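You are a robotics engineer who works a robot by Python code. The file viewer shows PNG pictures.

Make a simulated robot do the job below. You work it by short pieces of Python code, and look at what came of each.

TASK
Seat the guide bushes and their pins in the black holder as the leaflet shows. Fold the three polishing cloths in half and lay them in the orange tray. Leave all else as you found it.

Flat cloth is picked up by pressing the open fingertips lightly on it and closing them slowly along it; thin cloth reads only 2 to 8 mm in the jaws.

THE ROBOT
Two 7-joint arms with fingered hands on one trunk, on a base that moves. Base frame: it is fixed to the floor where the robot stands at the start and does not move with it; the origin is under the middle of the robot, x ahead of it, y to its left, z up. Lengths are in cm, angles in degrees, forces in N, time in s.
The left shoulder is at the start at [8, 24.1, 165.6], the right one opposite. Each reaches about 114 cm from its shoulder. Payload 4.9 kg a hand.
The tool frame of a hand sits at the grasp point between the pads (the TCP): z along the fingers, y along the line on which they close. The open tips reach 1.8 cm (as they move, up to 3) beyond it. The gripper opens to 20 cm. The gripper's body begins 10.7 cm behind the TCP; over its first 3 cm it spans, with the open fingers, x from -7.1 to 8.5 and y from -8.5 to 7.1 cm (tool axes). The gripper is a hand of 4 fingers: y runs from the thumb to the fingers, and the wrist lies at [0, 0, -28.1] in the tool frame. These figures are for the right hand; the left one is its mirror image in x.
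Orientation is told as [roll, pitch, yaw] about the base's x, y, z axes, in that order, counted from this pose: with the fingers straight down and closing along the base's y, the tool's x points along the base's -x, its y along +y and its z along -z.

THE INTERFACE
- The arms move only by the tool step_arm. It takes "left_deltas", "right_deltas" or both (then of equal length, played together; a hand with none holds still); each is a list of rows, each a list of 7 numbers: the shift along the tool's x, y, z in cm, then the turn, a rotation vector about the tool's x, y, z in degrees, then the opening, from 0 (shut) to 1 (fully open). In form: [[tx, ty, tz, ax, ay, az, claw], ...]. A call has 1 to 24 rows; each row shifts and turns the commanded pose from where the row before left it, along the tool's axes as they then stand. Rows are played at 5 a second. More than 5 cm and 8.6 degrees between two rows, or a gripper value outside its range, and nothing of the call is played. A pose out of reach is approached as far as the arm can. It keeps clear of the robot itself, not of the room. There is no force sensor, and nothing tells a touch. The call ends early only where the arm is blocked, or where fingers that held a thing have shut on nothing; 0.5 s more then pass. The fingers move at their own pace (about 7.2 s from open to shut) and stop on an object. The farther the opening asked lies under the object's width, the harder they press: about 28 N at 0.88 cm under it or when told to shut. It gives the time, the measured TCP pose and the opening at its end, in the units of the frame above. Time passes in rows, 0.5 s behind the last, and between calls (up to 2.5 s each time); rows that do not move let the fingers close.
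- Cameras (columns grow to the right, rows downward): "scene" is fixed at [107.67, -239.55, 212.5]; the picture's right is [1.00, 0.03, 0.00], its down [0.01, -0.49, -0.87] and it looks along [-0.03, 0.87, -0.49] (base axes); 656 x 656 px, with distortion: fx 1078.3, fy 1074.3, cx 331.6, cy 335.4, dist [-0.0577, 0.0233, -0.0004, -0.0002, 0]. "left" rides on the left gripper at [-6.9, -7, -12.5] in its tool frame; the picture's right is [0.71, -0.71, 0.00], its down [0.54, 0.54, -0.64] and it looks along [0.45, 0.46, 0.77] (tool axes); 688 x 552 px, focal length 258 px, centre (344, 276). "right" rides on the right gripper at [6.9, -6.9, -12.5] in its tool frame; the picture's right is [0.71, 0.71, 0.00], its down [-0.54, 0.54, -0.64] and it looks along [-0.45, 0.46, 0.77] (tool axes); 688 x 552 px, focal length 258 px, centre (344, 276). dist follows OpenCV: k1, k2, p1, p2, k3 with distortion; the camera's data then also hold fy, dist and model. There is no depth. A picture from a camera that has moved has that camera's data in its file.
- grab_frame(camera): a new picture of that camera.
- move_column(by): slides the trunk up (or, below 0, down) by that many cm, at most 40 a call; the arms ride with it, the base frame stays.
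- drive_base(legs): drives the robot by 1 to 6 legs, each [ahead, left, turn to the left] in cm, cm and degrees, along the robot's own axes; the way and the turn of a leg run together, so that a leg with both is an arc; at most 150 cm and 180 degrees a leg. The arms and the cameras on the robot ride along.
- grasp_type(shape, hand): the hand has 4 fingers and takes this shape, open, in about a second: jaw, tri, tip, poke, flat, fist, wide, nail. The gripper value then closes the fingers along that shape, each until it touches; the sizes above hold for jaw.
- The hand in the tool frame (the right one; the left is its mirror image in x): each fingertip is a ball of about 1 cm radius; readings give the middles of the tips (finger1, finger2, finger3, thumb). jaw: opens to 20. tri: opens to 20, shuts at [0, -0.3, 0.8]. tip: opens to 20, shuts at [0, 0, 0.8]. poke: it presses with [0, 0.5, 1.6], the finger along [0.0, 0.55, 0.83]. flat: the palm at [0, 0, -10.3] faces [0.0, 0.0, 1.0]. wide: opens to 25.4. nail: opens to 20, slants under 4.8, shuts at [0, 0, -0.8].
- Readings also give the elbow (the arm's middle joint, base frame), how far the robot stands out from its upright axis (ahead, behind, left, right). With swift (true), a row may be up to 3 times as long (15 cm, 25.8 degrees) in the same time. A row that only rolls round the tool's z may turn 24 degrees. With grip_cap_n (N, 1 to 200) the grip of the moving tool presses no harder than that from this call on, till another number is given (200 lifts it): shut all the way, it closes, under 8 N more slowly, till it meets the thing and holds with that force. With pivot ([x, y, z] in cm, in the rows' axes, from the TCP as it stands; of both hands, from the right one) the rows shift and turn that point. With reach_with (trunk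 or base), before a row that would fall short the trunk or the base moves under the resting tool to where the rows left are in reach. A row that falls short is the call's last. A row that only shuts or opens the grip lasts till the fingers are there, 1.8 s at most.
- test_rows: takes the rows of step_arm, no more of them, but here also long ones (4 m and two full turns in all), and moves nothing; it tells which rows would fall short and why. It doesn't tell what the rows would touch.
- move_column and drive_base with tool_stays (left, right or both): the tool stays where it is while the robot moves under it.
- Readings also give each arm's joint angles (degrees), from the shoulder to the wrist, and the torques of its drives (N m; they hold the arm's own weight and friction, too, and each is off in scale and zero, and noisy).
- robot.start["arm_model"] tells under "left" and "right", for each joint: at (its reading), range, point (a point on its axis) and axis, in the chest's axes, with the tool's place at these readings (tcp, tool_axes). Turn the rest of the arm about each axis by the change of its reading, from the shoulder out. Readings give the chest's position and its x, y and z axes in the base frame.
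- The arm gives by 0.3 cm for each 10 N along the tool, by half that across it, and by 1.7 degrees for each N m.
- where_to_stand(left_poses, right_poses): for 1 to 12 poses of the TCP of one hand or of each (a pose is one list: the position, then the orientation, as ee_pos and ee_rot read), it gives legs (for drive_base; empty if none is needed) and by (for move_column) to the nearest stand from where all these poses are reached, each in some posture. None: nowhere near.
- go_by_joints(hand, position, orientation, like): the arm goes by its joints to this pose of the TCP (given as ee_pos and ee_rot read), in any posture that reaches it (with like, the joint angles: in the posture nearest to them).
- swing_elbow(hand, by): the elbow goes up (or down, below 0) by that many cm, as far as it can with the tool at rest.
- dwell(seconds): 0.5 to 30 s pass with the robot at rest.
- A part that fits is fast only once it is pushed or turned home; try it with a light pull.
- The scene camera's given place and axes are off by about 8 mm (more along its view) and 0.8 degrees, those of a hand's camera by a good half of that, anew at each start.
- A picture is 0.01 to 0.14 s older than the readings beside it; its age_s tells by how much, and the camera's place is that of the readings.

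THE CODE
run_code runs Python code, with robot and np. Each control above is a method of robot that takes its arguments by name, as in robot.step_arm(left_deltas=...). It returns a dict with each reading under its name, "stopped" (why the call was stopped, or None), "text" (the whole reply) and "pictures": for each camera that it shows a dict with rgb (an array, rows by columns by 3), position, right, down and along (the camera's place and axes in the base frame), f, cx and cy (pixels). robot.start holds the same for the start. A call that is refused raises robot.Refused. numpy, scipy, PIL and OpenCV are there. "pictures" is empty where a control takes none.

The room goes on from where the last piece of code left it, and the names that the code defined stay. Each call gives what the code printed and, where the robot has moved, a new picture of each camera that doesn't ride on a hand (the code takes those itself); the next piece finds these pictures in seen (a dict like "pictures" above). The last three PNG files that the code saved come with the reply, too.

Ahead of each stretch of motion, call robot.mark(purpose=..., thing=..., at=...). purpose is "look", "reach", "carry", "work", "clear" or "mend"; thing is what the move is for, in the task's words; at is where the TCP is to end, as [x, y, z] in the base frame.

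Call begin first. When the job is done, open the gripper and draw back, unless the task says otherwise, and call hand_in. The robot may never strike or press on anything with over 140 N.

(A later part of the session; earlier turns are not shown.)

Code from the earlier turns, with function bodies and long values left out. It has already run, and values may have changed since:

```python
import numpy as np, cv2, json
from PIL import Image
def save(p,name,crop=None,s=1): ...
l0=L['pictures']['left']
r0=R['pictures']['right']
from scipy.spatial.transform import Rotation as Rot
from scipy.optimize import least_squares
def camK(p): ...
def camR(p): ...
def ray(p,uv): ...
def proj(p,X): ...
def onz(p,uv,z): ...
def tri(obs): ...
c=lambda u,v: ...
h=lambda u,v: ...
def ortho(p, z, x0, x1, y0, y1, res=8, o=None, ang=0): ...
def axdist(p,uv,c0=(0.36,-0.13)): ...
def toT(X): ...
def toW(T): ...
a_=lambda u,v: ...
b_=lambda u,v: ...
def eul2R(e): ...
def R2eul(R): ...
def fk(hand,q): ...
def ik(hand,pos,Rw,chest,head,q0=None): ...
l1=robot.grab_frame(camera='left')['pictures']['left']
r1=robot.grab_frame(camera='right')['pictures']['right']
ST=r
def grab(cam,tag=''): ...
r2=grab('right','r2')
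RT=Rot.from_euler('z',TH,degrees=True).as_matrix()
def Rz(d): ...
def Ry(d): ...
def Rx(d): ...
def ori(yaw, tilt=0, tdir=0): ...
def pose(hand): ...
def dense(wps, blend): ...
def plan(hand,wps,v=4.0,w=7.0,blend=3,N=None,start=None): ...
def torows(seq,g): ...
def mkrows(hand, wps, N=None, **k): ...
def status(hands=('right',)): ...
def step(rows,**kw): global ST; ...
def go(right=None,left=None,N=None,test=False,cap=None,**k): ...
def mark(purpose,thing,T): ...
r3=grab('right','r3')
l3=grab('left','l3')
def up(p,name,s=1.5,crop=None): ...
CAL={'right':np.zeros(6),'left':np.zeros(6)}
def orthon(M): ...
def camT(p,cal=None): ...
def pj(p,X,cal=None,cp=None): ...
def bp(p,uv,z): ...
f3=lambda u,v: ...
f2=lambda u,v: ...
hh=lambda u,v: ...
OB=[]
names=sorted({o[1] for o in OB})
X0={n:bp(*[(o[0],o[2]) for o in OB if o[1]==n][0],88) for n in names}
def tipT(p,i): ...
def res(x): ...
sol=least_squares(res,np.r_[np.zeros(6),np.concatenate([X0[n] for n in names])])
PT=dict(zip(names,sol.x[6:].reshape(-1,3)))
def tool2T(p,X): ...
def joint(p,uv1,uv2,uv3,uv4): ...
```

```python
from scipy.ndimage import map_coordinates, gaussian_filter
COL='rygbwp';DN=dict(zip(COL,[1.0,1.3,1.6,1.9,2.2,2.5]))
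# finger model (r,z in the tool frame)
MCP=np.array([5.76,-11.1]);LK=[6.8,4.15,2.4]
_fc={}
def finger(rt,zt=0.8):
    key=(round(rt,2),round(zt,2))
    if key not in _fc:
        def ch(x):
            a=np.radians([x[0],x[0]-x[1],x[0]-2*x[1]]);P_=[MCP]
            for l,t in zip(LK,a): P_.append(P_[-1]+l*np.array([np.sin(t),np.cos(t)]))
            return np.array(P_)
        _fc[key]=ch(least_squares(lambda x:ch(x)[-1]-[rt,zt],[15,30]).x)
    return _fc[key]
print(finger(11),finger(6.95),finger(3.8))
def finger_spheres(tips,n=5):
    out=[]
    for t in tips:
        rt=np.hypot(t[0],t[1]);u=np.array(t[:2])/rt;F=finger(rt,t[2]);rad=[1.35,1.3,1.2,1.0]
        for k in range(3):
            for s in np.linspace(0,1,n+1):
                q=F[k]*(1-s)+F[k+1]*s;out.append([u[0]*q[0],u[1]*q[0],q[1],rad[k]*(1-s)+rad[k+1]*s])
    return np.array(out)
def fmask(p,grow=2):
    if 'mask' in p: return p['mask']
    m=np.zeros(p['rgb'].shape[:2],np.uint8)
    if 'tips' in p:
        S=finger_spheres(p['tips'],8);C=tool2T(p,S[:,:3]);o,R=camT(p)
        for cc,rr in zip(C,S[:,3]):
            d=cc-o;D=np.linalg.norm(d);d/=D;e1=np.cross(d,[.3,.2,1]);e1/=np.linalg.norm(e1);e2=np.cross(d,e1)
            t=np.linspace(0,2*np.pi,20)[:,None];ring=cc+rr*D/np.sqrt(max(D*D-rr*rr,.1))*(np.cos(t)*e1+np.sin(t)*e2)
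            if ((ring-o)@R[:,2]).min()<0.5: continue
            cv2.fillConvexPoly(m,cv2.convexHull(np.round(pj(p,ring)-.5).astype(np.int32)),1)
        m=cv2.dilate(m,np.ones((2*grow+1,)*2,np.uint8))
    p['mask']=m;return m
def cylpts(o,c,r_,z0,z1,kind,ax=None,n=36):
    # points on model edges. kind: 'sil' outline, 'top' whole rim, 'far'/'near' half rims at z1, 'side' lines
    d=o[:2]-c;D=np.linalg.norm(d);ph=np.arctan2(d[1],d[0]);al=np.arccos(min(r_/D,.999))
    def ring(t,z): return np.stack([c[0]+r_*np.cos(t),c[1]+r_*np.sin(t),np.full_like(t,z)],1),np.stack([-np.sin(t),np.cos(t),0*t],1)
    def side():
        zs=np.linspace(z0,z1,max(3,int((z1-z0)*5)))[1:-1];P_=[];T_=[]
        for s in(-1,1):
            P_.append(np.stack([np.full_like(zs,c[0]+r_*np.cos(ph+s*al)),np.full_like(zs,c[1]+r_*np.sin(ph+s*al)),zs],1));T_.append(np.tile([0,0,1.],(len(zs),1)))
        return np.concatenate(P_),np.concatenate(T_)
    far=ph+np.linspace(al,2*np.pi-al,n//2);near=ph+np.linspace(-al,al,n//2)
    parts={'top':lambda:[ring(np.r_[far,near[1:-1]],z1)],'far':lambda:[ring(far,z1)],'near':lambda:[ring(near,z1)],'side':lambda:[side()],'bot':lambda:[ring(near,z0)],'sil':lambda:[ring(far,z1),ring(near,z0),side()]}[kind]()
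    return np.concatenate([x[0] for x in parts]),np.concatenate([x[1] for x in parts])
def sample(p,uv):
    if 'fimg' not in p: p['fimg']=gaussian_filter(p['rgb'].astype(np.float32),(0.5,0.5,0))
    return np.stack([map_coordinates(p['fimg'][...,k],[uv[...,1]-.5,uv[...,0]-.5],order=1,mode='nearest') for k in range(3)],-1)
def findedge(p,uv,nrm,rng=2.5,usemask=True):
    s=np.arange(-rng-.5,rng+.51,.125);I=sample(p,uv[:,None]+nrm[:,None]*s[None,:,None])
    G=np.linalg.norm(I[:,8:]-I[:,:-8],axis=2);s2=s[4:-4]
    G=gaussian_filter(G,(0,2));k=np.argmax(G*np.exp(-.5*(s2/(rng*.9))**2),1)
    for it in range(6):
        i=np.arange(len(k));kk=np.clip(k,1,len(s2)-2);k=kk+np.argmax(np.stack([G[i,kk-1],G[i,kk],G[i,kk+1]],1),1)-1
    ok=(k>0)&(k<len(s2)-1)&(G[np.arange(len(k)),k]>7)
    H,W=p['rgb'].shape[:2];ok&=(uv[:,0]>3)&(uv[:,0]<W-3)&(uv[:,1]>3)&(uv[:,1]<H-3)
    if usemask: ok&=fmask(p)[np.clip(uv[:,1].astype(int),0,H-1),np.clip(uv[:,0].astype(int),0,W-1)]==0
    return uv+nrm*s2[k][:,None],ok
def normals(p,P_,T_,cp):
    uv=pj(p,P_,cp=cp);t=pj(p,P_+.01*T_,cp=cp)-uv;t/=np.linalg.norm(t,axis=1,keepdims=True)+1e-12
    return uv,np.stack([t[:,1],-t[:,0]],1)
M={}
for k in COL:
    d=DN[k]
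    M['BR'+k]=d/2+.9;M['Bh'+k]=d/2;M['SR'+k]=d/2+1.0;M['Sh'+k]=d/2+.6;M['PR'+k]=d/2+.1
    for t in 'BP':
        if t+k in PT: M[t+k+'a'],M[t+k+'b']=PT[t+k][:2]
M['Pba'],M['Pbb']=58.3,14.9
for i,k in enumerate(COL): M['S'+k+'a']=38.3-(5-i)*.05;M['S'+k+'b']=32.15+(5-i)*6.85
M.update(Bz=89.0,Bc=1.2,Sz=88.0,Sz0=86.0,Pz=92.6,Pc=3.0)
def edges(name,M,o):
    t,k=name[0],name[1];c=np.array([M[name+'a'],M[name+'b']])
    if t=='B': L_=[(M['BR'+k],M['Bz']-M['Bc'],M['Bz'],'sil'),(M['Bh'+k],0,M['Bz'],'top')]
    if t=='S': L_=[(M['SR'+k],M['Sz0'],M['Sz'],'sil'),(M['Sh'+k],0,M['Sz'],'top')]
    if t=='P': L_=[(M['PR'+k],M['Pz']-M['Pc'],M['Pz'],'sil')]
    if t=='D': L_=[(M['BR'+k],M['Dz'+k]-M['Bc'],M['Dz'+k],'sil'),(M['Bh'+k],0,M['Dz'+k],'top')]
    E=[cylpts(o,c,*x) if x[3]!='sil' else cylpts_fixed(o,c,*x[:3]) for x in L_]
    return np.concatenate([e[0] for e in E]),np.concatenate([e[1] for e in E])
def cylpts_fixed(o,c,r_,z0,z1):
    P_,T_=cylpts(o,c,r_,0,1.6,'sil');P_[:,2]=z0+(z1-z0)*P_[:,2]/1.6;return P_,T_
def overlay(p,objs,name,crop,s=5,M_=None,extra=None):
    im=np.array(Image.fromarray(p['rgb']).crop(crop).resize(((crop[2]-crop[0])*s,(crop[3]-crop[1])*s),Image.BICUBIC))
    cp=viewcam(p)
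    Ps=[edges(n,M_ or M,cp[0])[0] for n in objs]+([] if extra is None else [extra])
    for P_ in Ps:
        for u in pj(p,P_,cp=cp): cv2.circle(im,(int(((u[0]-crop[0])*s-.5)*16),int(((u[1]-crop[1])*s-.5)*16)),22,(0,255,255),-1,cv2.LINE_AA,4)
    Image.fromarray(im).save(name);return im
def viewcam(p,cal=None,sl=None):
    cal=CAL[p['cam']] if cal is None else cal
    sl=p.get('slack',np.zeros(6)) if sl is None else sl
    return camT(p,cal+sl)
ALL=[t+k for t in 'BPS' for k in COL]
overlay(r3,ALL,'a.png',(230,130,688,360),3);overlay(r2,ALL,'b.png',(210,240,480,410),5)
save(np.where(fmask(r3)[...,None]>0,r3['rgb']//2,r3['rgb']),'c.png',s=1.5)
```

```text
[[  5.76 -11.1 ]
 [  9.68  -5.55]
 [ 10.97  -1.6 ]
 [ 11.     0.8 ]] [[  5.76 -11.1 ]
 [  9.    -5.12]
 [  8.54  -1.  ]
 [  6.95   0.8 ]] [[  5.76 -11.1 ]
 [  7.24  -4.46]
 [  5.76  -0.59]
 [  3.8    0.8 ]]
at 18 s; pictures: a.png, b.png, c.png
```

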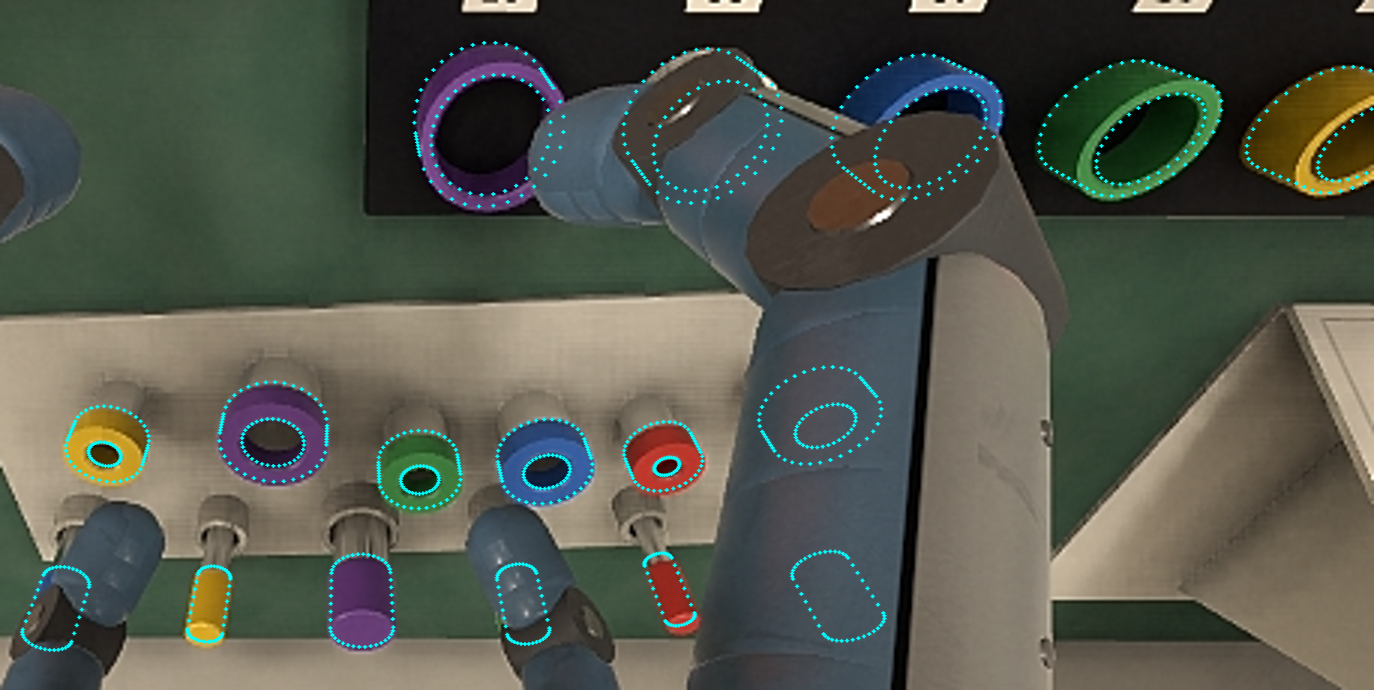

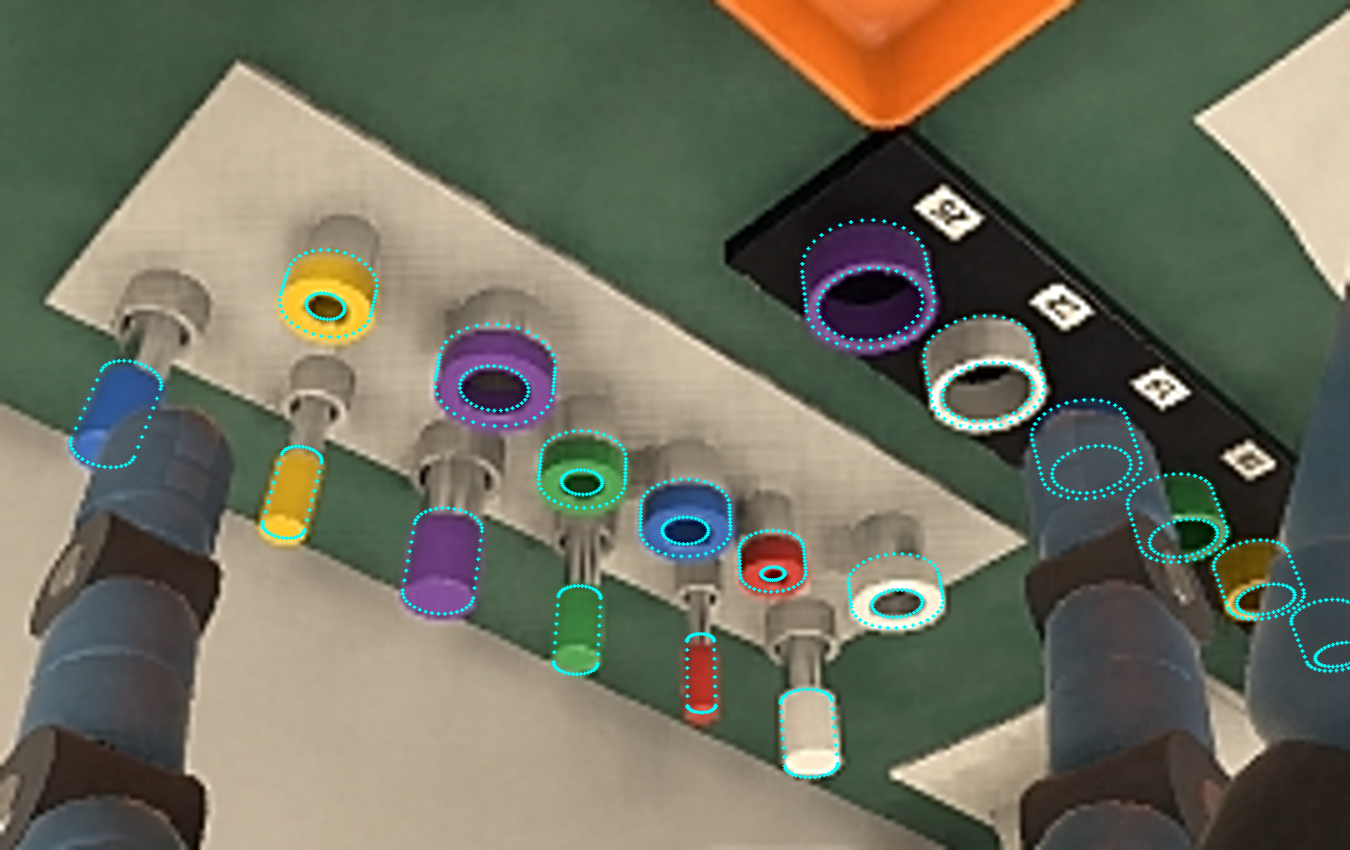

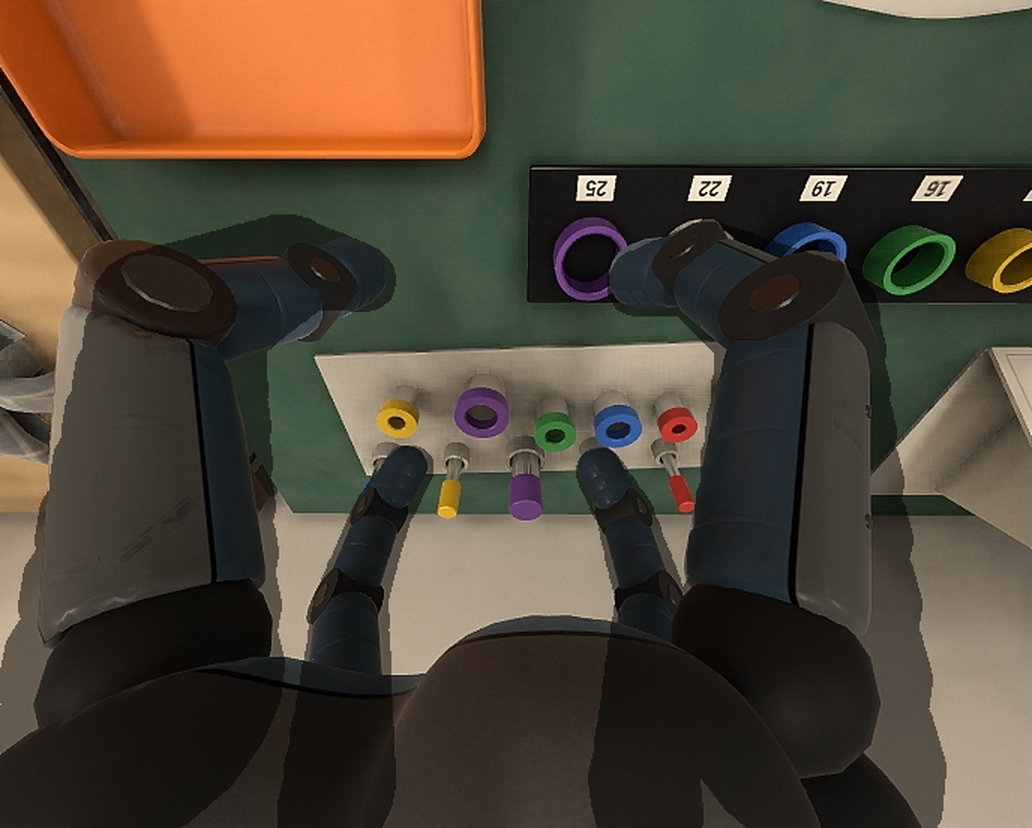

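```python
def tipedge(p,cp,which=(0,1,2,3),n=15,rad=1.0):
    # outline of the free end of each fingertip ball
    Ps=[];Ts=[]
    for i in which:
        t=p['tips'][i];rt=np.hypot(t[0],t[1]);F=finger(rt,t[2]);u=t[:2]/rt;dd=F[3]-F[2]
        cc=toT(p['tp']+p['tR']@t);axd=RT.T@p['tR']@np.array([u[0]*dd[0],u[1]*dd[0],dd[1]])
        d=cc-cp[0];D=np.linalg.norm(d);d/=D;e1=axd-d*(axd@d);e1/=np.linalg.norm(e1);e2=np.cross(d,e1)
        a=np.radians(np.linspace(-70,70,n))[:,None];rr=rad*D/np.sqrt(D*D-rad*rad)
        Ps.append(cc+rr*(np.cos(a)*e1+np.sin(a)*e2));Ts.append(-np.sin(a)*e1+np.cos(a)*e2)
    return np.concatenate(Ps),np.concatenate(Ts)
M['tipr']=1.0
def bundle(views,free,iters=(2.5,1.8,1.5),fitcal=True,slack=True,verbose=True,prior=None):
    # views: list of (p,objs,usetips)
    cam=views[0][0]['cam']
    for rng in iters:
        obs=[]
        for p,objs,tips in views:
            cp=viewcam(p);o_=[]
            for n in objs+(['tips'] if tips else []):
                P_,T_=edges(n,M,cp[0]) if n!='tips' else tipedge(p,cp,tips,rad=M['tipr'])
                uv,nr=normals(p,P_,T_,cp);e,ok=findedge(p,uv,nr,rng+(1 if n=='tips' else 0),n!='tips')
                if ok.sum()>4: o_.append((n,e,nr,ok))
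            obs.append(o_)
        m0=np.array([M[k] for k in free]);nv=len(views)
        x0=np.r_[CAL[cam],m0,np.concatenate([p.get('slack',np.zeros(6)) for p,_,_ in views])]
        def f(x,split=False):
            M_=dict(M);M_.update(zip(free,x[6:6+len(free)]));sl=x[6+len(free):].reshape(-1,6);out=[];det=[]
            for (p,objs,tips),o_,s in zip(views,obs,sl):
                cp=viewcam(p,x[:6],s)
                for n,e,nr,ok in o_:
                    c2=cp if n!='tips' else camT(p,x[:6])
                    P_=(edges(n,M_,cp[0]) if n!='tips' else tipedge(p,c2,tips,rad=M_['tipr']))[0]
                    d=((pj(p,P_,cp=c2)-e)*nr).sum(1)[ok];det.append((p.get('tag'),n,len(d),np.median(np.abs(d)).round(2)))
                    d=d/0.35;d=np.sign(d)*np.sqrt(2*np.log1p(d*d/2));out.append(d*(.45 if n!='tips' else .2))
                out.append(s/np.array([.06,.06,.06,.04,.04,.04])/(p.get('loose',1) if slack else .01))
            out.append(x[:6]/[.5,.5,.5,.4,.4,.4] if fitcal else (x[:6]-x0[:6])*1e4);out.append((x[6:6+len(free)]-m0)/.7)
            return det if split else np.concatenate(out)
        s=least_squares(f,x0,method='lm',max_nfev=8*len(x0))
        CAL[cam]=s.x[:6].copy();M.update(zip(free,s.x[6:6+len(free)]))
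        for (p,_,_),v in zip(views,s.x[6+len(free):].reshape(-1,6)): p['slack']=v.copy()
    sd=np.sqrt(np.diag(np.linalg.pinv(s.jac.T@s.jac)))
    if verbose:
        print('cal',CAL[cam],'sd',sd[:6]);print([ (a,b,c_,float(d)) for a,b,c_,d in f(s.x,True) if d>.35])
        for p,_,_ in views: print(p.get('tag'),p['slack'])
    return dict(zip(free,sd[6:6+len(free)]))
def show():
    for t in 'BPS':
        print(t,'  '.join(f"{k}:({M[t+k+'a']:.2f},{M[t+k+'b']:.2f})" for k in COL))
    for t in ['BR','Bh','PR','SR','Sh']: print(t,np.array([2*M[t+k] for k in COL]))
    print({k:round(M[k],2) for k in ['Bz','Bc','Sz','Sz0','Pz','Pc','tipr']})
r1['loose']=5;r1['tag']='r1';r1['tips']=r2['tips'];r1['tp']=np.array([115.47,-87.17,107.38]);r1['tR']=eul2R([0.3,0.2,37.1])
FREE=[k for k in M if not k.startswith('Sr') and k not in('SRr','Shr')]
import time;t0=time.time()
sd=bundle([(r3,ALL,(0,1,2,3)),(r2,ALL,(1,2)),(r1,ALL,None)],FREE)
show();print(time.time()-t0)
overlay(r3,ALL,'a.png',(230,130,688,360),3,extra=tipedge(r3,viewcam(r3))[0]);overlay(r2,ALL,'b.png',(210,240,480,410),5,extra=tipedge(r2,viewcam(r2))[0]);
```

```text
cal [-0.39 -0.09 -0.21  0.8  -0.02 -0.12] sd [0.11 0.13 0.14 0.06 0.05 0.14]
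[('r3', 'tips', 53, 0.69), ('r2', 'tips', 29, 0.45)]
r3 [ 0.02 -0.02 -0.02  0.   -0.01 -0.  ]
r2 [-0.01  0.    0.01 -0.01  0.01 -0.  ]
r1 [-0.04  0.03  0.05  0.02  0.09 -0.03]
B r:(51.49,41.03)  y:(50.89,18.00)  g:(52.34,30.95)  b:(51.71,36.11)  w:(49.23,46.52)  p:(50.28,24.90)
P r:(57.11,42.13)  y:(57.97,21.76)  g:(57.41,35.34)  b:(58.28,14.96)  w:(56.76,48.89)  p:(57.69,28.52)
S r:(38.05,66.40)  y:(38.60,59.64)  g:(38.58,52.85)  b:(38.59,46.06)  w:(38.58,39.25)  p:(38.58,32.44)
BR [2.87 3.17 3.48 3.79 4.15 4.37]
Bh [1.04 1.37 1.64 1.93 2.25 2.56]
PR [1.34 1.68 1.9  2.22 2.58 2.81]
SR [3.   3.46 3.75 4.05 4.38 4.63]
Sh [2.2  2.48 2.77 3.07 3.33 3.69]
{'Bz': np.float64(89.15), 'Bc': np.float64(1.11), 'Sz': np.float64(87.99), 'Sz0': np.float64(86.06), 'Pz': np.float64(92.75), 'Pc': np.float64(2.94), 'tipr': np.float64(1.02)}
44.385422468185425
at 18 s; pictures: a.png, b.png
```

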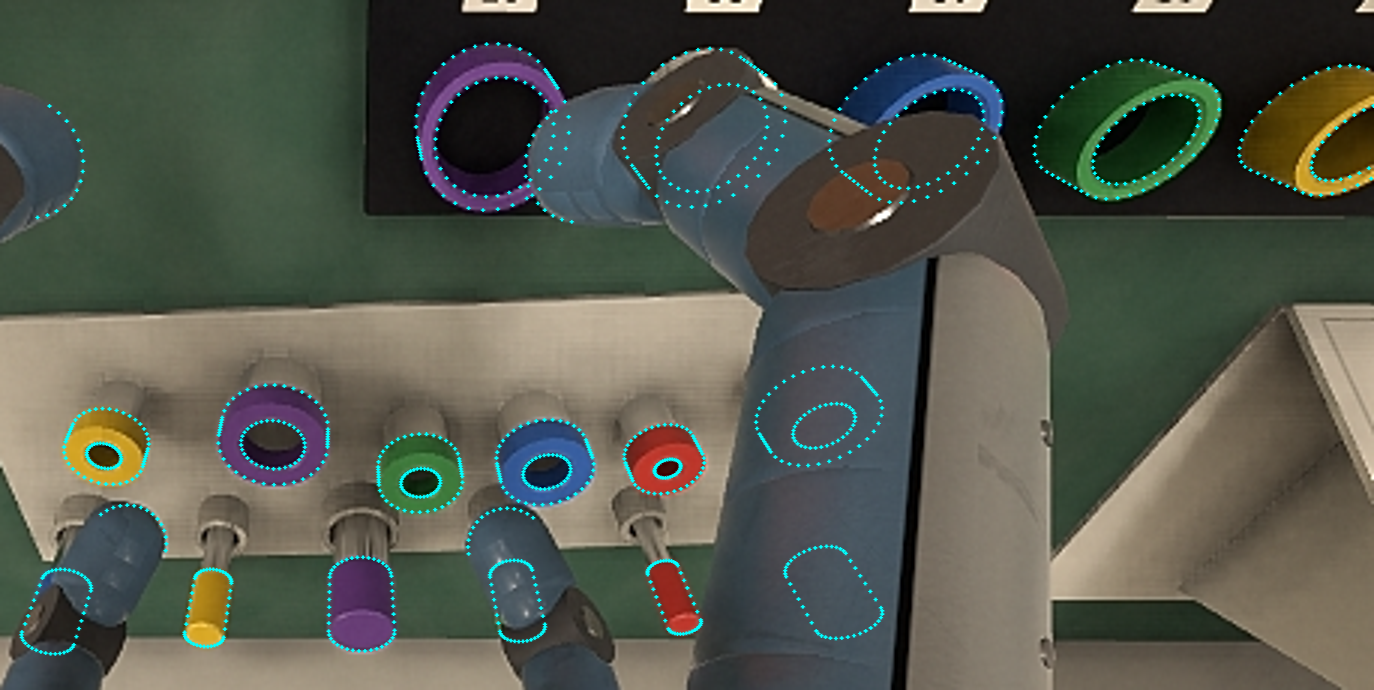

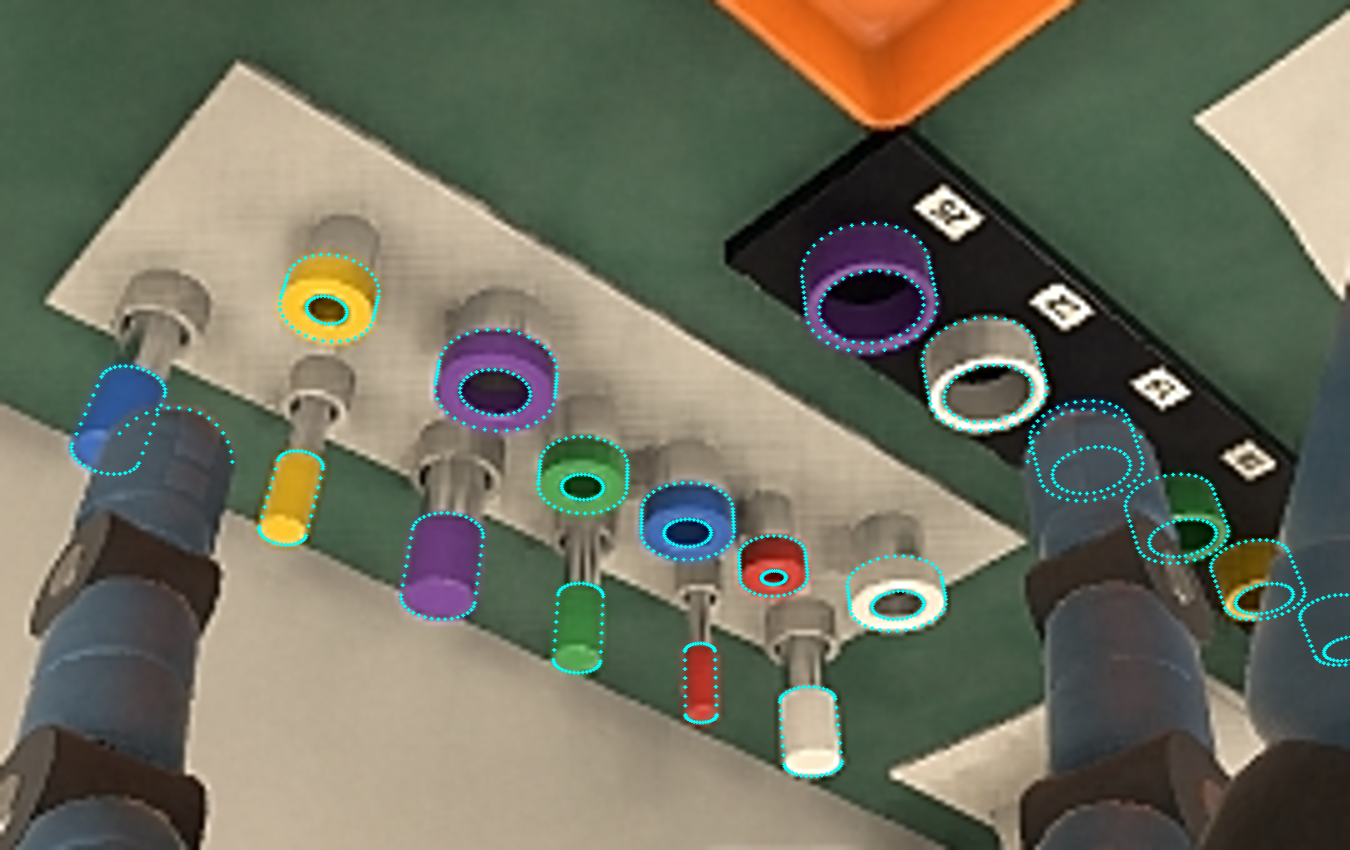

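```python
M['Sra'],M['Srb']=38.6,66.44;M['SRr']=1.58;M['Shr']=1.09
def obstacles(left_b,left_p,seat_b='',seat_p=''):
    o=[]
    for k in left_b: o.append((M['B'+k+'a'],M['B'+k+'b'],M['BR'+k],M['Bz'],'B'+k))
    for k in left_p: o.append((M['P'+k+'a'],M['P'+k+'b'],M['PR'+k],M['Pz'],'P'+k))
    for k in COL:
        o.append((M['P'+k+'a'],M['P'+k+'b'],DN[k]/2+.6,86.9,'cup'+k));o.append((M['S'+k+'a'],M['S'+k+'b'],M['SR'+k],M['Sz'],'S'+k))
    for k in seat_b: o.append((M['S'+k+'a'],M['S'+k+'b'],M['BR'+k],90.0,'D'+k))
    for k in seat_p: o.append((M['S'+k+'a'],M['S'+k+'b'],M['PR'+k],93.8,'Q'+k))
    return o
def clear(T,R,gap,obs,skip=()):
    rt=gap/2+1;S=finger_spheres([[rt,0,.8],[0,rt,.8],[-rt,0,.8],[0,-rt,.8]],6);C=np.array(T)+S[:,:3]@R.T;best=(9,'')
    for a,b,r_,z,n in obs:
        if n in skip: continue
        dr=np.hypot(C[:,0]-a,C[:,1]-b)-r_;dz=C[:,2]-z
        d=(np.where((dr>0)&(dz>0),np.hypot(dr,dz),np.maximum(dr,dz))-S[:,3]).min()
        if d<best[0]: best=(d,n)
    return best
def scan(T,gaps,obs,skip,yaws=range(-90,1,5)):
    out=[]
    for y in yaws: out.append(min(clear(T,ori(y),g,obs,skip) for g in gaps))
    return out
for lb in ['all','alone']:
  for k in COL:
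    T=(M['B'+k+'a'],M['B'+k+'b'],M['Bz']-.55+.8);D=2*M['BR'+k]
    o=scan(T,(D,D+.8),obstacles(COL if lb=='all' else k,COL),('B'+k,))
    print(lb,k,' '.join(f"{x[0]:5.1f}" for x in o))
print('     ',' '.join(f"{x:5d}" for x in range(-90,1,5)))
```

```text
all r  -1.2  -1.3  -1.8  -1.5  -1.1  -1.0  -0.9  -0.8  -0.7  -0.5  -0.2   0.0  -0.3  -0.6  -0.9  -1.1  -1.2  -1.2  -1.2
all y  -0.6  -0.6  -0.6  -0.5  -0.4  -0.3  -0.4  -0.2   0.2   0.6   0.4  -0.1  -0.4  -0.6  -0.6  -0.4  -0.4  -0.5  -0.6
all g  -1.2  -1.2  -1.2  -1.2  -1.2  -1.0  -0.9  -1.4  -1.5  -1.5  -1.1  -1.6  -2.1  -2.4  -2.1  -1.7  -1.2  -1.2  -1.2
all b  -1.4  -1.2  -1.2  -1.2  -1.2  -1.0  -0.7  -0.4  -0.1  -0.3  -0.4  -0.2  -0.0  -0.5  -1.0  -1.5  -2.0  -1.9  -1.4
all w  -0.1  -0.5  -0.9  -1.1  -1.1  -1.0  -0.9  -0.7  -0.5  -0.1   0.3   0.5   0.4   0.4   0.7   1.1   0.7   0.3  -0.1
all p  -0.5  -0.6  -0.5  -0.5  -0.8  -1.0  -0.9  -0.7  -0.3   0.1  -0.3  -0.6  -0.7  -0.9  -0.9  -0.9  -0.8  -0.7  -0.5
alone r  -0.8  -1.3  -1.8  -1.5  -1.1  -0.6  -0.1   0.2  -0.1  -0.2  -0.1   0.1   0.4   0.8   1.1   0.6   0.1  -0.3  -0.8
alone y   0.9   1.2   0.7   0.2  -0.1  -0.3  -0.4  -0.2   0.2   0.6   0.4  -0.1  -0.4  -0.6  -0.6  -0.4  -0.1   0.4   0.9
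alone g  -0.2   0.3   0.7   0.7   0.2  -0.4  -0.9  -1.4  -1.5  -1.5  -1.1  -1.6  -2.1  -2.4  -2.1  -1.7  -1.2  -0.7  -0.2
alone b  -1.4  -0.9  -0.4   0.0   0.5   0.9   0.6   0.3  -0.1  -0.3  -0.4  -0.2  -0.0  -0.5  -1.0  -1.5  -2.0  -1.9  -1.4
alone w  -0.0  -0.5  -0.9  -1.1  -1.1  -0.9  -0.5   0.0   0.6   1.1   0.8   0.5   0.4   0.4   0.7   1.1   1.1   0.5  -0.0
alone p   1.0   0.4  -0.1  -0.5  -0.8  -1.0  -0.9  -0.7  -0.3   0.2   0.7   0.2  -0.2  -0.5  -0.5  -0.3   0.1   0.6   1.0
        -90   -85   -80   -75   -70   -65   -60   -55   -50   -45   -40   -35   -30   -25   -20   -15   -10    -5     0
at 18 s; pictures: none, as the robot has not moved
```

```python
import itertools
YS=np.arange(-90,0,2.)
CT={}
def table_(extra=0.7,dz=-.5):
  for k in COL:
    T=(M['B'+k+'a'],M['B'+k+'b'],M['Bz']+dz+.8);D=2*M['BR'+k]
    CT[k,'']=np.array([x[0] for x in scan(T,(D,D+extra),obstacles('',COL),(),YS)])
    for j in COL:
        if j!=k: CT[k,j]=np.array([x[0] for x in scan(T,(D,D+extra),obstacles(j,'')[:1],(),YS)])
table_()
resu=[]
for od in itertools.permutations(COL):
    cs=[]
    for i,k in enumerate(od):
        v=np.min([CT[k,'']]+[CT[k,j] for j in od[i+1:]],0);cs.append((k,float(YS[v.argmax()]),round(float(v.max()),2)))
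    resu.append((sorted(x[2] for x in cs),cs))
resu.sort(key=lambda x:x[0],reverse=True)
for x in resu[:8]: print(x[1])
```

```text
[('y', -44.0, 0.73), ('b', -32.0, 0.09), ('g', -74.0, 0.47), ('w', -16.0, 1.01), ('r', -20.0, 1.06), ('p', -90.0, 1.03)]
[('y', -44.0, 0.73), ('b', -32.0, 0.09), ('g', -74.0, 0.47), ('w', -16.0, 1.01), ('p', -90.0, 1.03), ('r', -20.0, 1.06)]
[('y', -44.0, 0.73), ('b', -32.0, 0.09), ('g', -74.0, 0.47), ('p', -90.0, 1.03), ('w', -16.0, 1.01), ('r', -20.0, 1.06)]
[('y', -44.0, 0.73), ('b', -32.0, 0.09), ('w', -16.0, 1.01), ('r', -20.0, 1.06), ('g', -74.0, 0.47), ('p', -90.0, 1.03)]
[('y', -44.0, 0.73), ('b', -32.0, 0.09), ('w', -16.0, 1.01), ('g', -74.0, 0.47), ('r', -20.0, 1.06), ('p', -90.0, 1.03)]
[('y', -44.0, 0.73), ('b', -32.0, 0.09), ('w', -16.0, 1.01), ('g', -74.0, 0.47), ('p', -90.0, 1.03), ('r', -20.0, 1.06)]
[('y', -44.0, 0.73), ('w', -16.0, 1.01), ('b', -32.0, 0.09), ('r', -20.0, 1.06), ('g', -74.0, 0.47), ('p', -90.0, 1.03)]
[('y', -44.0, 0.73), ('w', -16.0, 1.01), ('b', -32.0, 0.09), ('g', -74.0, 0.47), ('r', -20.0, 1.06), ('p', -90.0, 1.03)]
at 18 s; pictures: none, as the robot has not moved
```

```python
k='y'
mark('reach','yellow guide bush',(M['Bya'],M['Byb'],89.45))
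go(right=[((M['Bya'],M['Byb'],95.3),ori(-44),4.0)],N=14)
print(ST['right_fingertips'])
r4=grab('right','r4');save(r4,'r.png',s=2)
overlay(r4,ALL,'a.png',(200,130,560,400),4,extra=tipedge(r4,viewcam(r4))[0]);
save(np.where(fmask(r4)[...,None]>0,r4['rgb']//2,r4['rgb']),'c.png',s=1.5)
```

```text
t=21.2 right T=[50.91 17.96 95.25] eul=[ -0.2  -0.2 -44. ] gap=4.0 q=[51.9, 66.2, -86.9, 79.7, 65.7, -88.6, -19.9] stop=None
[[2.88, 0.02, 0.82], [-0.05, 2.94, 0.76], [-2.95, 0.0, 0.8], [-0.01, -3.01, 0.82]]
at 21 s; pictures: scene, r.png, a.png, c.png
```

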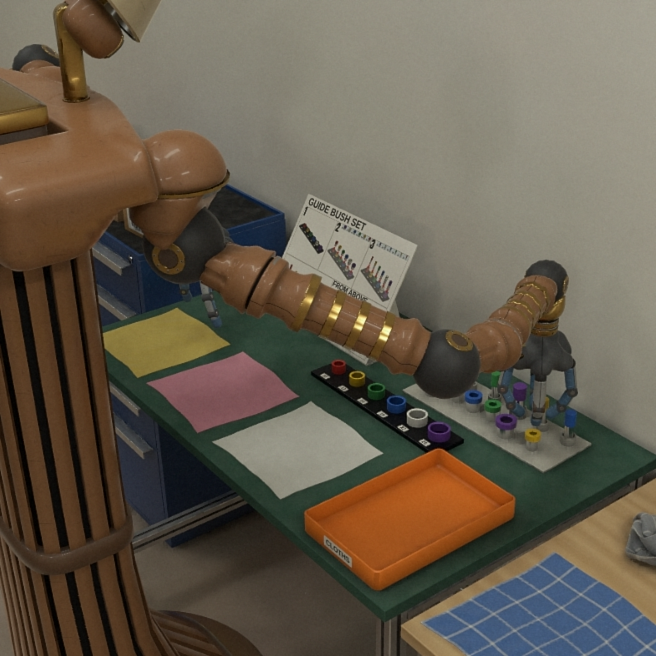

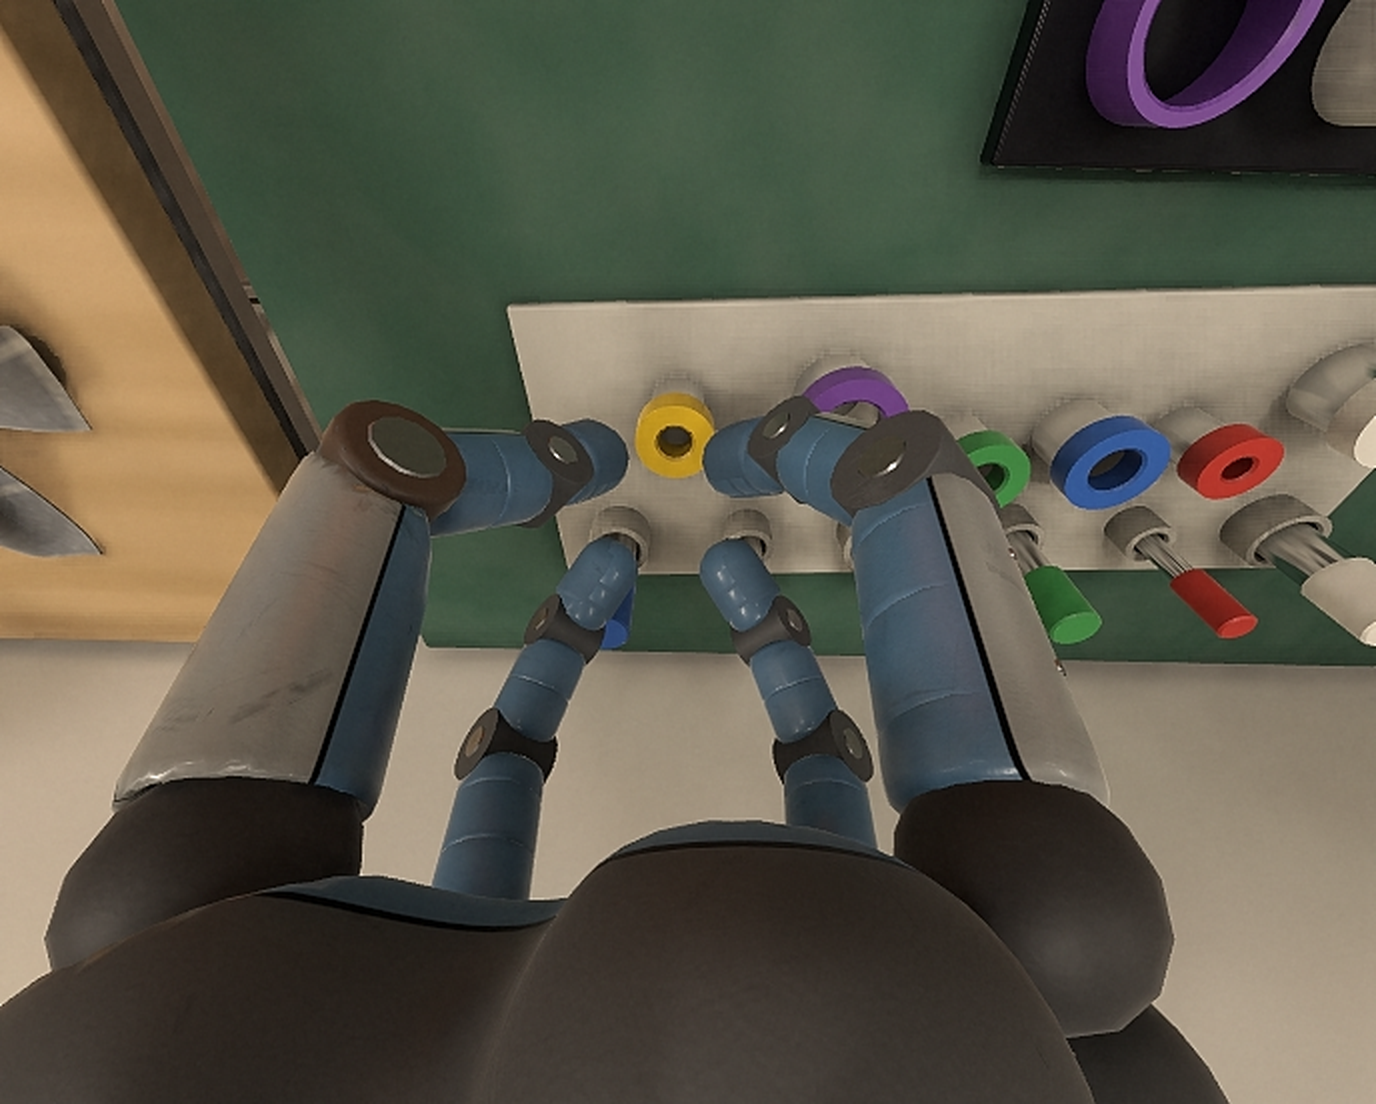

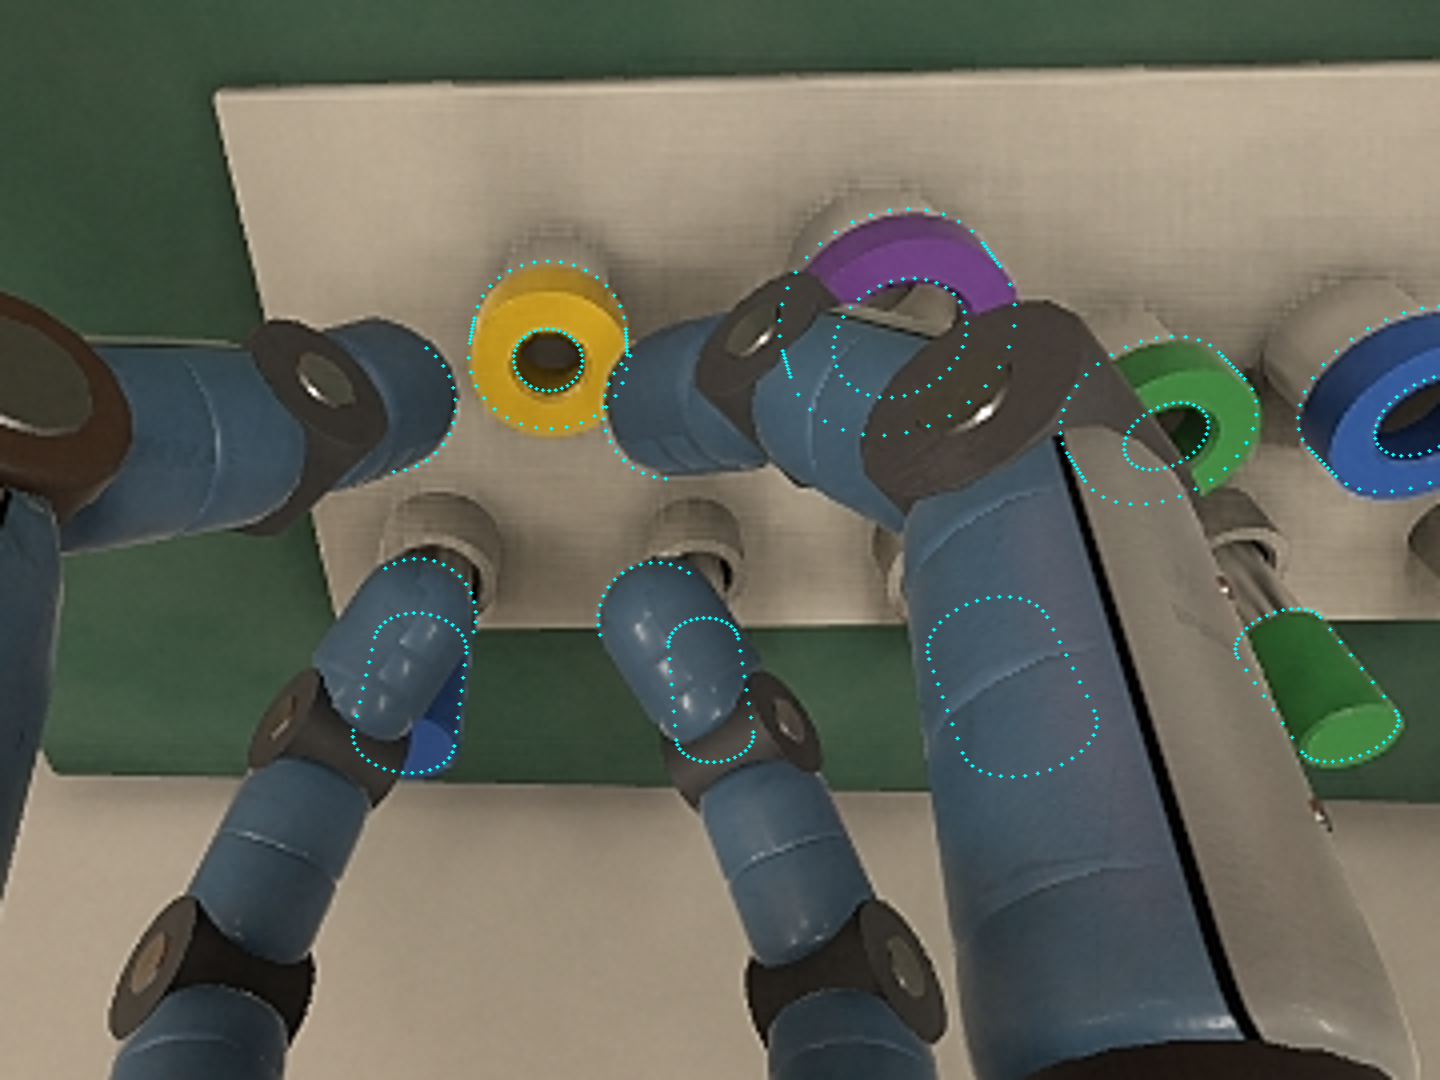

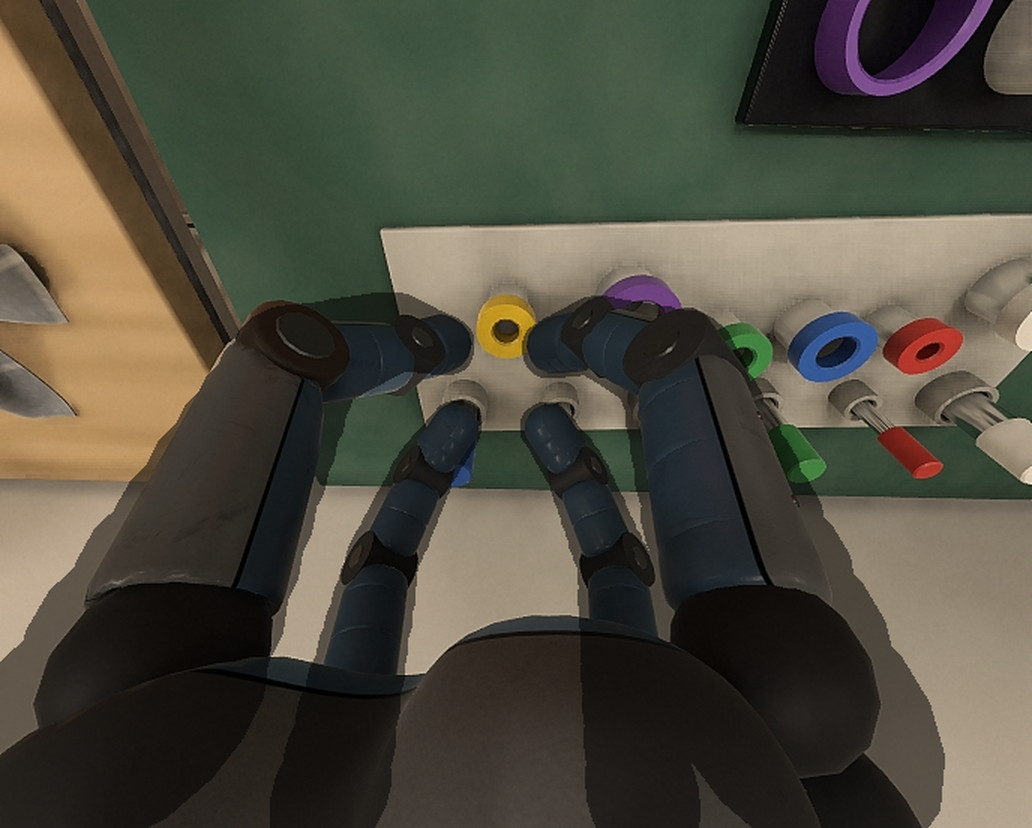

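```python
joint(r4,hh(777,423),hh(793,621),hh(541,619),hh(561,448))
joint(r4,hh(880,456),hh(851,743),hh(474,743),hh(408,447))
print(finger(2.95))
for p in (r2,r3,r4): p['loose']=2
t0=time.time()
sd=bundle([(r4,['By','Bp','Bg','Bb','Br','Pg','Pr','Pb','Pw','Sp'],(0,1,2,3)),(r3,ALL,(0,1,2,3)),(r2,ALL,(1,2)),(r1,ALL,None)],[k for k in FREE if k[1] not in 'Rh'],iters=(2.5,1.5))
show();print(time.time()-t0)
```

```text
[ 4.98 -0.89  0.97] [ 0.35  0.51  0.76 -0.49  0.18 -0.12]
thumb [ 4.39 -1.36]
[ 6.69 -4.67  1.07] [ 0.05  0.16  1.08  0.45  0.86 -0.61]
thumb [ 6.88 -4.66]
[[  5.76 -11.1 ]
 [  6.62  -4.35]
 [  4.92  -0.56]
 [  2.95   0.8 ]]
cal [-0.35 -0.06 -0.27  0.77  0.04 -0.04] sd [0.13 0.12 0.13 0.04 0.05 0.1 ]
[('r4', 'tips', 58, 0.48), ('r3', 'tips', 56, 0.69), ('r2', 'tips', 30, 0.53)]
r4 [ 0.07  0.02 -0.05 -0.01 -0.05  0.01]
r3 [-0.   -0.06 -0.01  0.03 -0.   -0.02]
r2 [-0.05 -0.02  0.03 -0.04  0.01 -0.  ]
r1 [-0.06 -0.02  0.06 -0.02  0.1  -0.02]
B r:(51.54,41.00)  y:(50.95,18.02)  g:(52.39,30.95)  b:(51.76,36.09)  w:(49.27,46.48)  p:(50.35,24.91)
P r:(57.11,42.10)  y:(58.01,21.78)  g:(57.39,35.34)  b:(58.35,15.00)  w:(56.81,48.86)  p:(57.72,28.52)
S r:(38.60,66.44)  y:(38.65,59.57)  g:(38.65,52.80)  b:(38.65,46.02)  w:(38.65,39.23)  p:(38.65,32.43)
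BR [2.87 3.17 3.48 3.79 4.15 4.37]
Bh [1.04 1.37 1.64 1.93 2.25 2.56]
PR [1.34 1.68 1.9  2.22 2.58 2.81]
SR [3.16 3.46 3.75 4.05 4.38 4.63]
Sh [2.18 2.48 2.77 3.07 3.33 3.69]
{'Bz': np.float64(89.18), 'Bc': np.float64(1.09), 'Sz': np.float64(88.0), 'Sz0': np.float64(86.1), 'Pz': np.float64(92.78), 'Pc': np.float64(2.95), 'tipr': np.float64(1.01)}
21.53736186027527
at 21 s; pictures: none, as the robot has not moved
```

```python
def hold(hand,open_cm,n=1,cap=None):
    step({hand:[[0,0,0,0,0,0,open_cm/20]]*n},**({} if cap is None else {'grip_cap_n':cap}))
def goclose(hand,wps,close=0,n=2,cap=None,**k):
    rows=mkrows(hand,wps,**k);rows+= [[0,0,0,0,0,0,rows[-1][6]]]+[[0,0,0,0,0,0,close/20]]*n
    step({hand:rows},**({} if cap is None else {'grip_cap_n':cap}))
ZG=M['Bz']-.5+.8
goclose('right',[((M['Bya'],M['Byb'],ZG),ori(-44),4.0)],v=2,n=1)
print(ST['right_fingertips'],ST['right_joint torques'])
r5=grab('right','r5')
overlay(r5,['By','Pb','Py','Bp'],'a.png',(220,170,480,380),5);
```

```text
t=24.4 right T=[50.91 18.06 89.5 ] eul=[  0.1   0.3 -43.9] gap=2.67 q=[50.8, 63.0, -88.8, 74.8, 63.8, -84.0, -22.4] stop=None
[[0.09, -0.73, 0.03], [-0.05, 0.48, 0.34], [-1.42, -0.09, -0.06], [-0.06, -1.98, 0.33]] [2.13, 34.78, 12.61, 4.49, 0.11, -0.16, 0.0]
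at 24 s; pictures: scene, a.png
```

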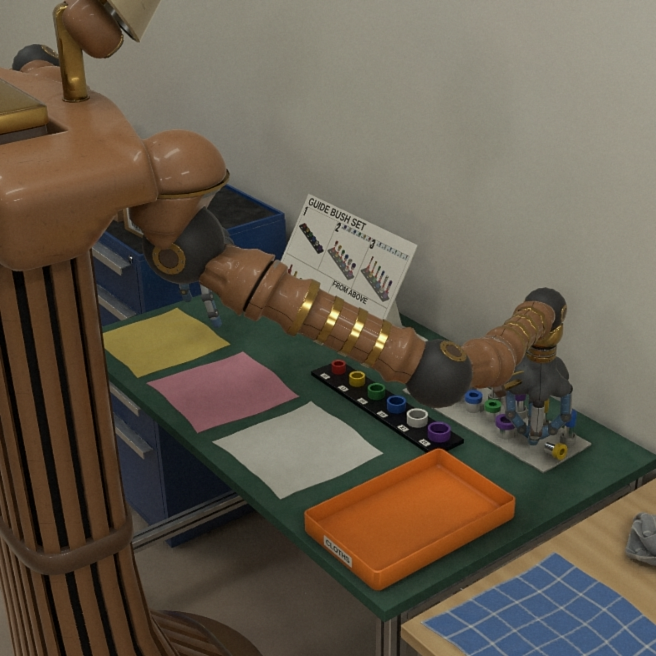

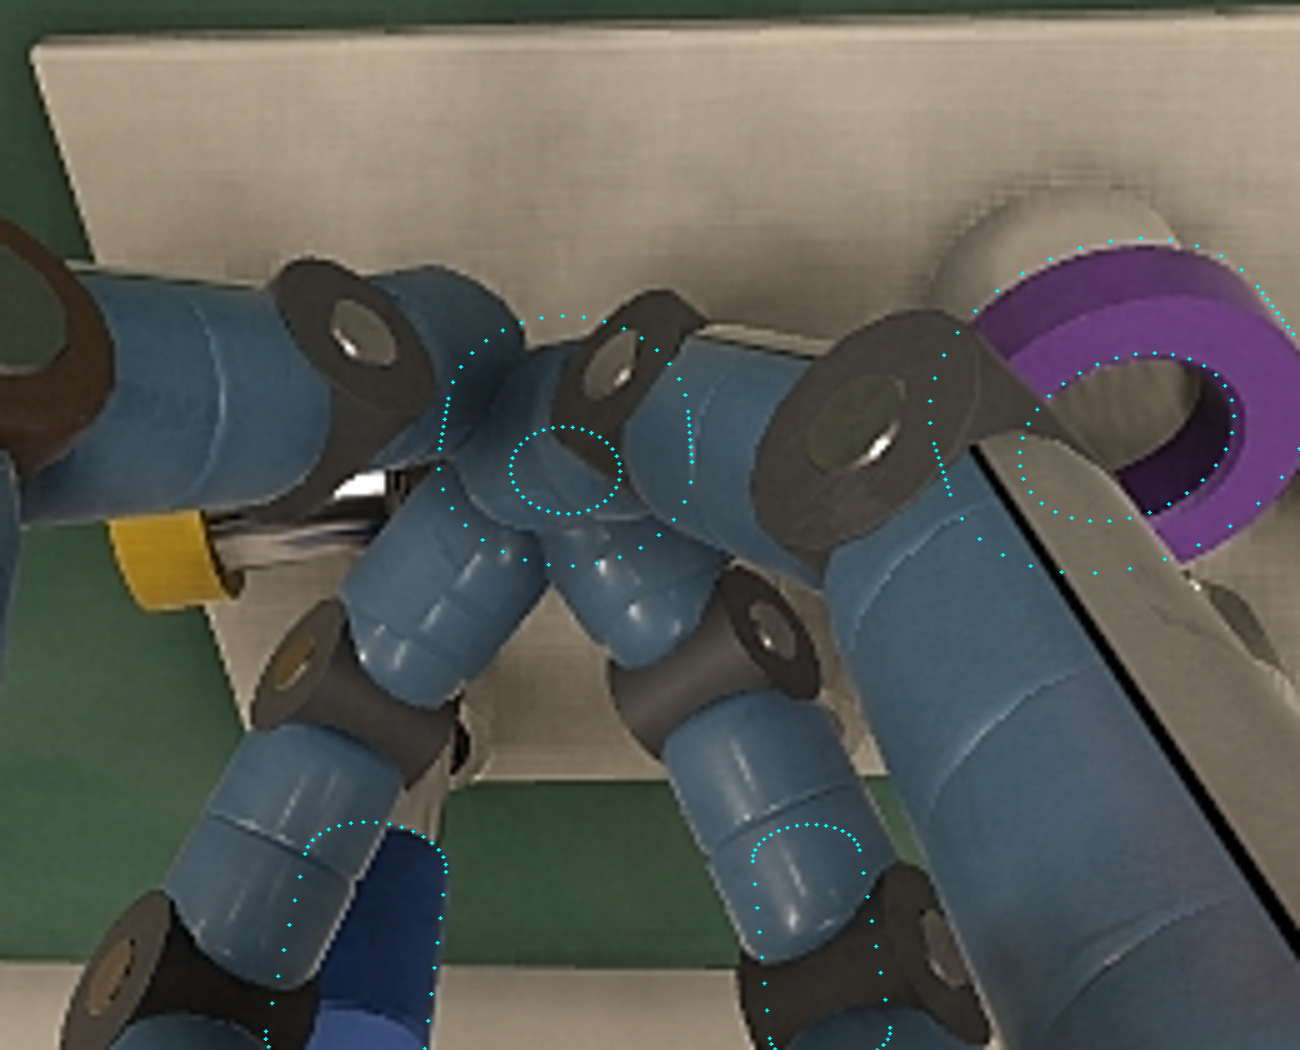

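```python
r6=grab('right','r6');s2=grab('scene','s2')
save(r6,'r.png',s=2);save(s2,'s.png',(470,350,640,500),7)
print(ST['text'])
```

```text
time: 24.4
left_ee_pos: [75.02, -12.95, 99.98]
left_ee_rot: [16.1, 15.2, -99.2]
left_finger_gap: 19.99
left_shape: jaw
left_fingertips: [[-10.94, 0.08, 0.86], [0.08, 11.03, 0.77], [10.98, -0.01, 0.79], [0.07, -10.94, 0.77]]
left_joint angles: [76.6, 102.1, -129.3, 138.7, 39.9, -47.5, 33.4]
left_joint torques: [-0.8, 24.86, 11.11, 4.87, -0.56, 0.1, -0.29]
left_elbow: [34.9, -6.8, 150.9]
right_ee_pos: [141.1, -57.57, 89.5]
right_ee_rot: [0.1, 0.3, -5.4]
right_finger_gap: 2.67
right_shape: jaw
right_fingertips: [[0.09, -0.73, 0.03], [-0.05, 0.48, 0.34], [-1.42, -0.09, -0.06], [-0.06, -1.98, 0.33]]
right_joint angles: [50.8, 63.0, -88.8, 74.8, 63.8, -84.0, -22.4]
right_joint torques: [2.13, 34.78, 12.61, 4.49, 0.11, -0.16, 0.0]
right_elbow: [118.6, -92.4, 123.9]
right joints allow a turn about the tool's z of: [210.0, -150.0]
trunk travel left (down, up): [-45.9, 38.1]
robot x, y, heading: [57.74, -72.71, 37.3]
stands out: [83.0, 30.0, 75.0, 61.0]
chest position: [58.34, -72.3, 144.1]
chest axes: [[0.7968, 0.6042, -0.0039], [-0.6042, 0.7968, -0.0004], [0.0028, 0.0027, 1.0]]
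at 25 s; pictures: r.png, s.png
```

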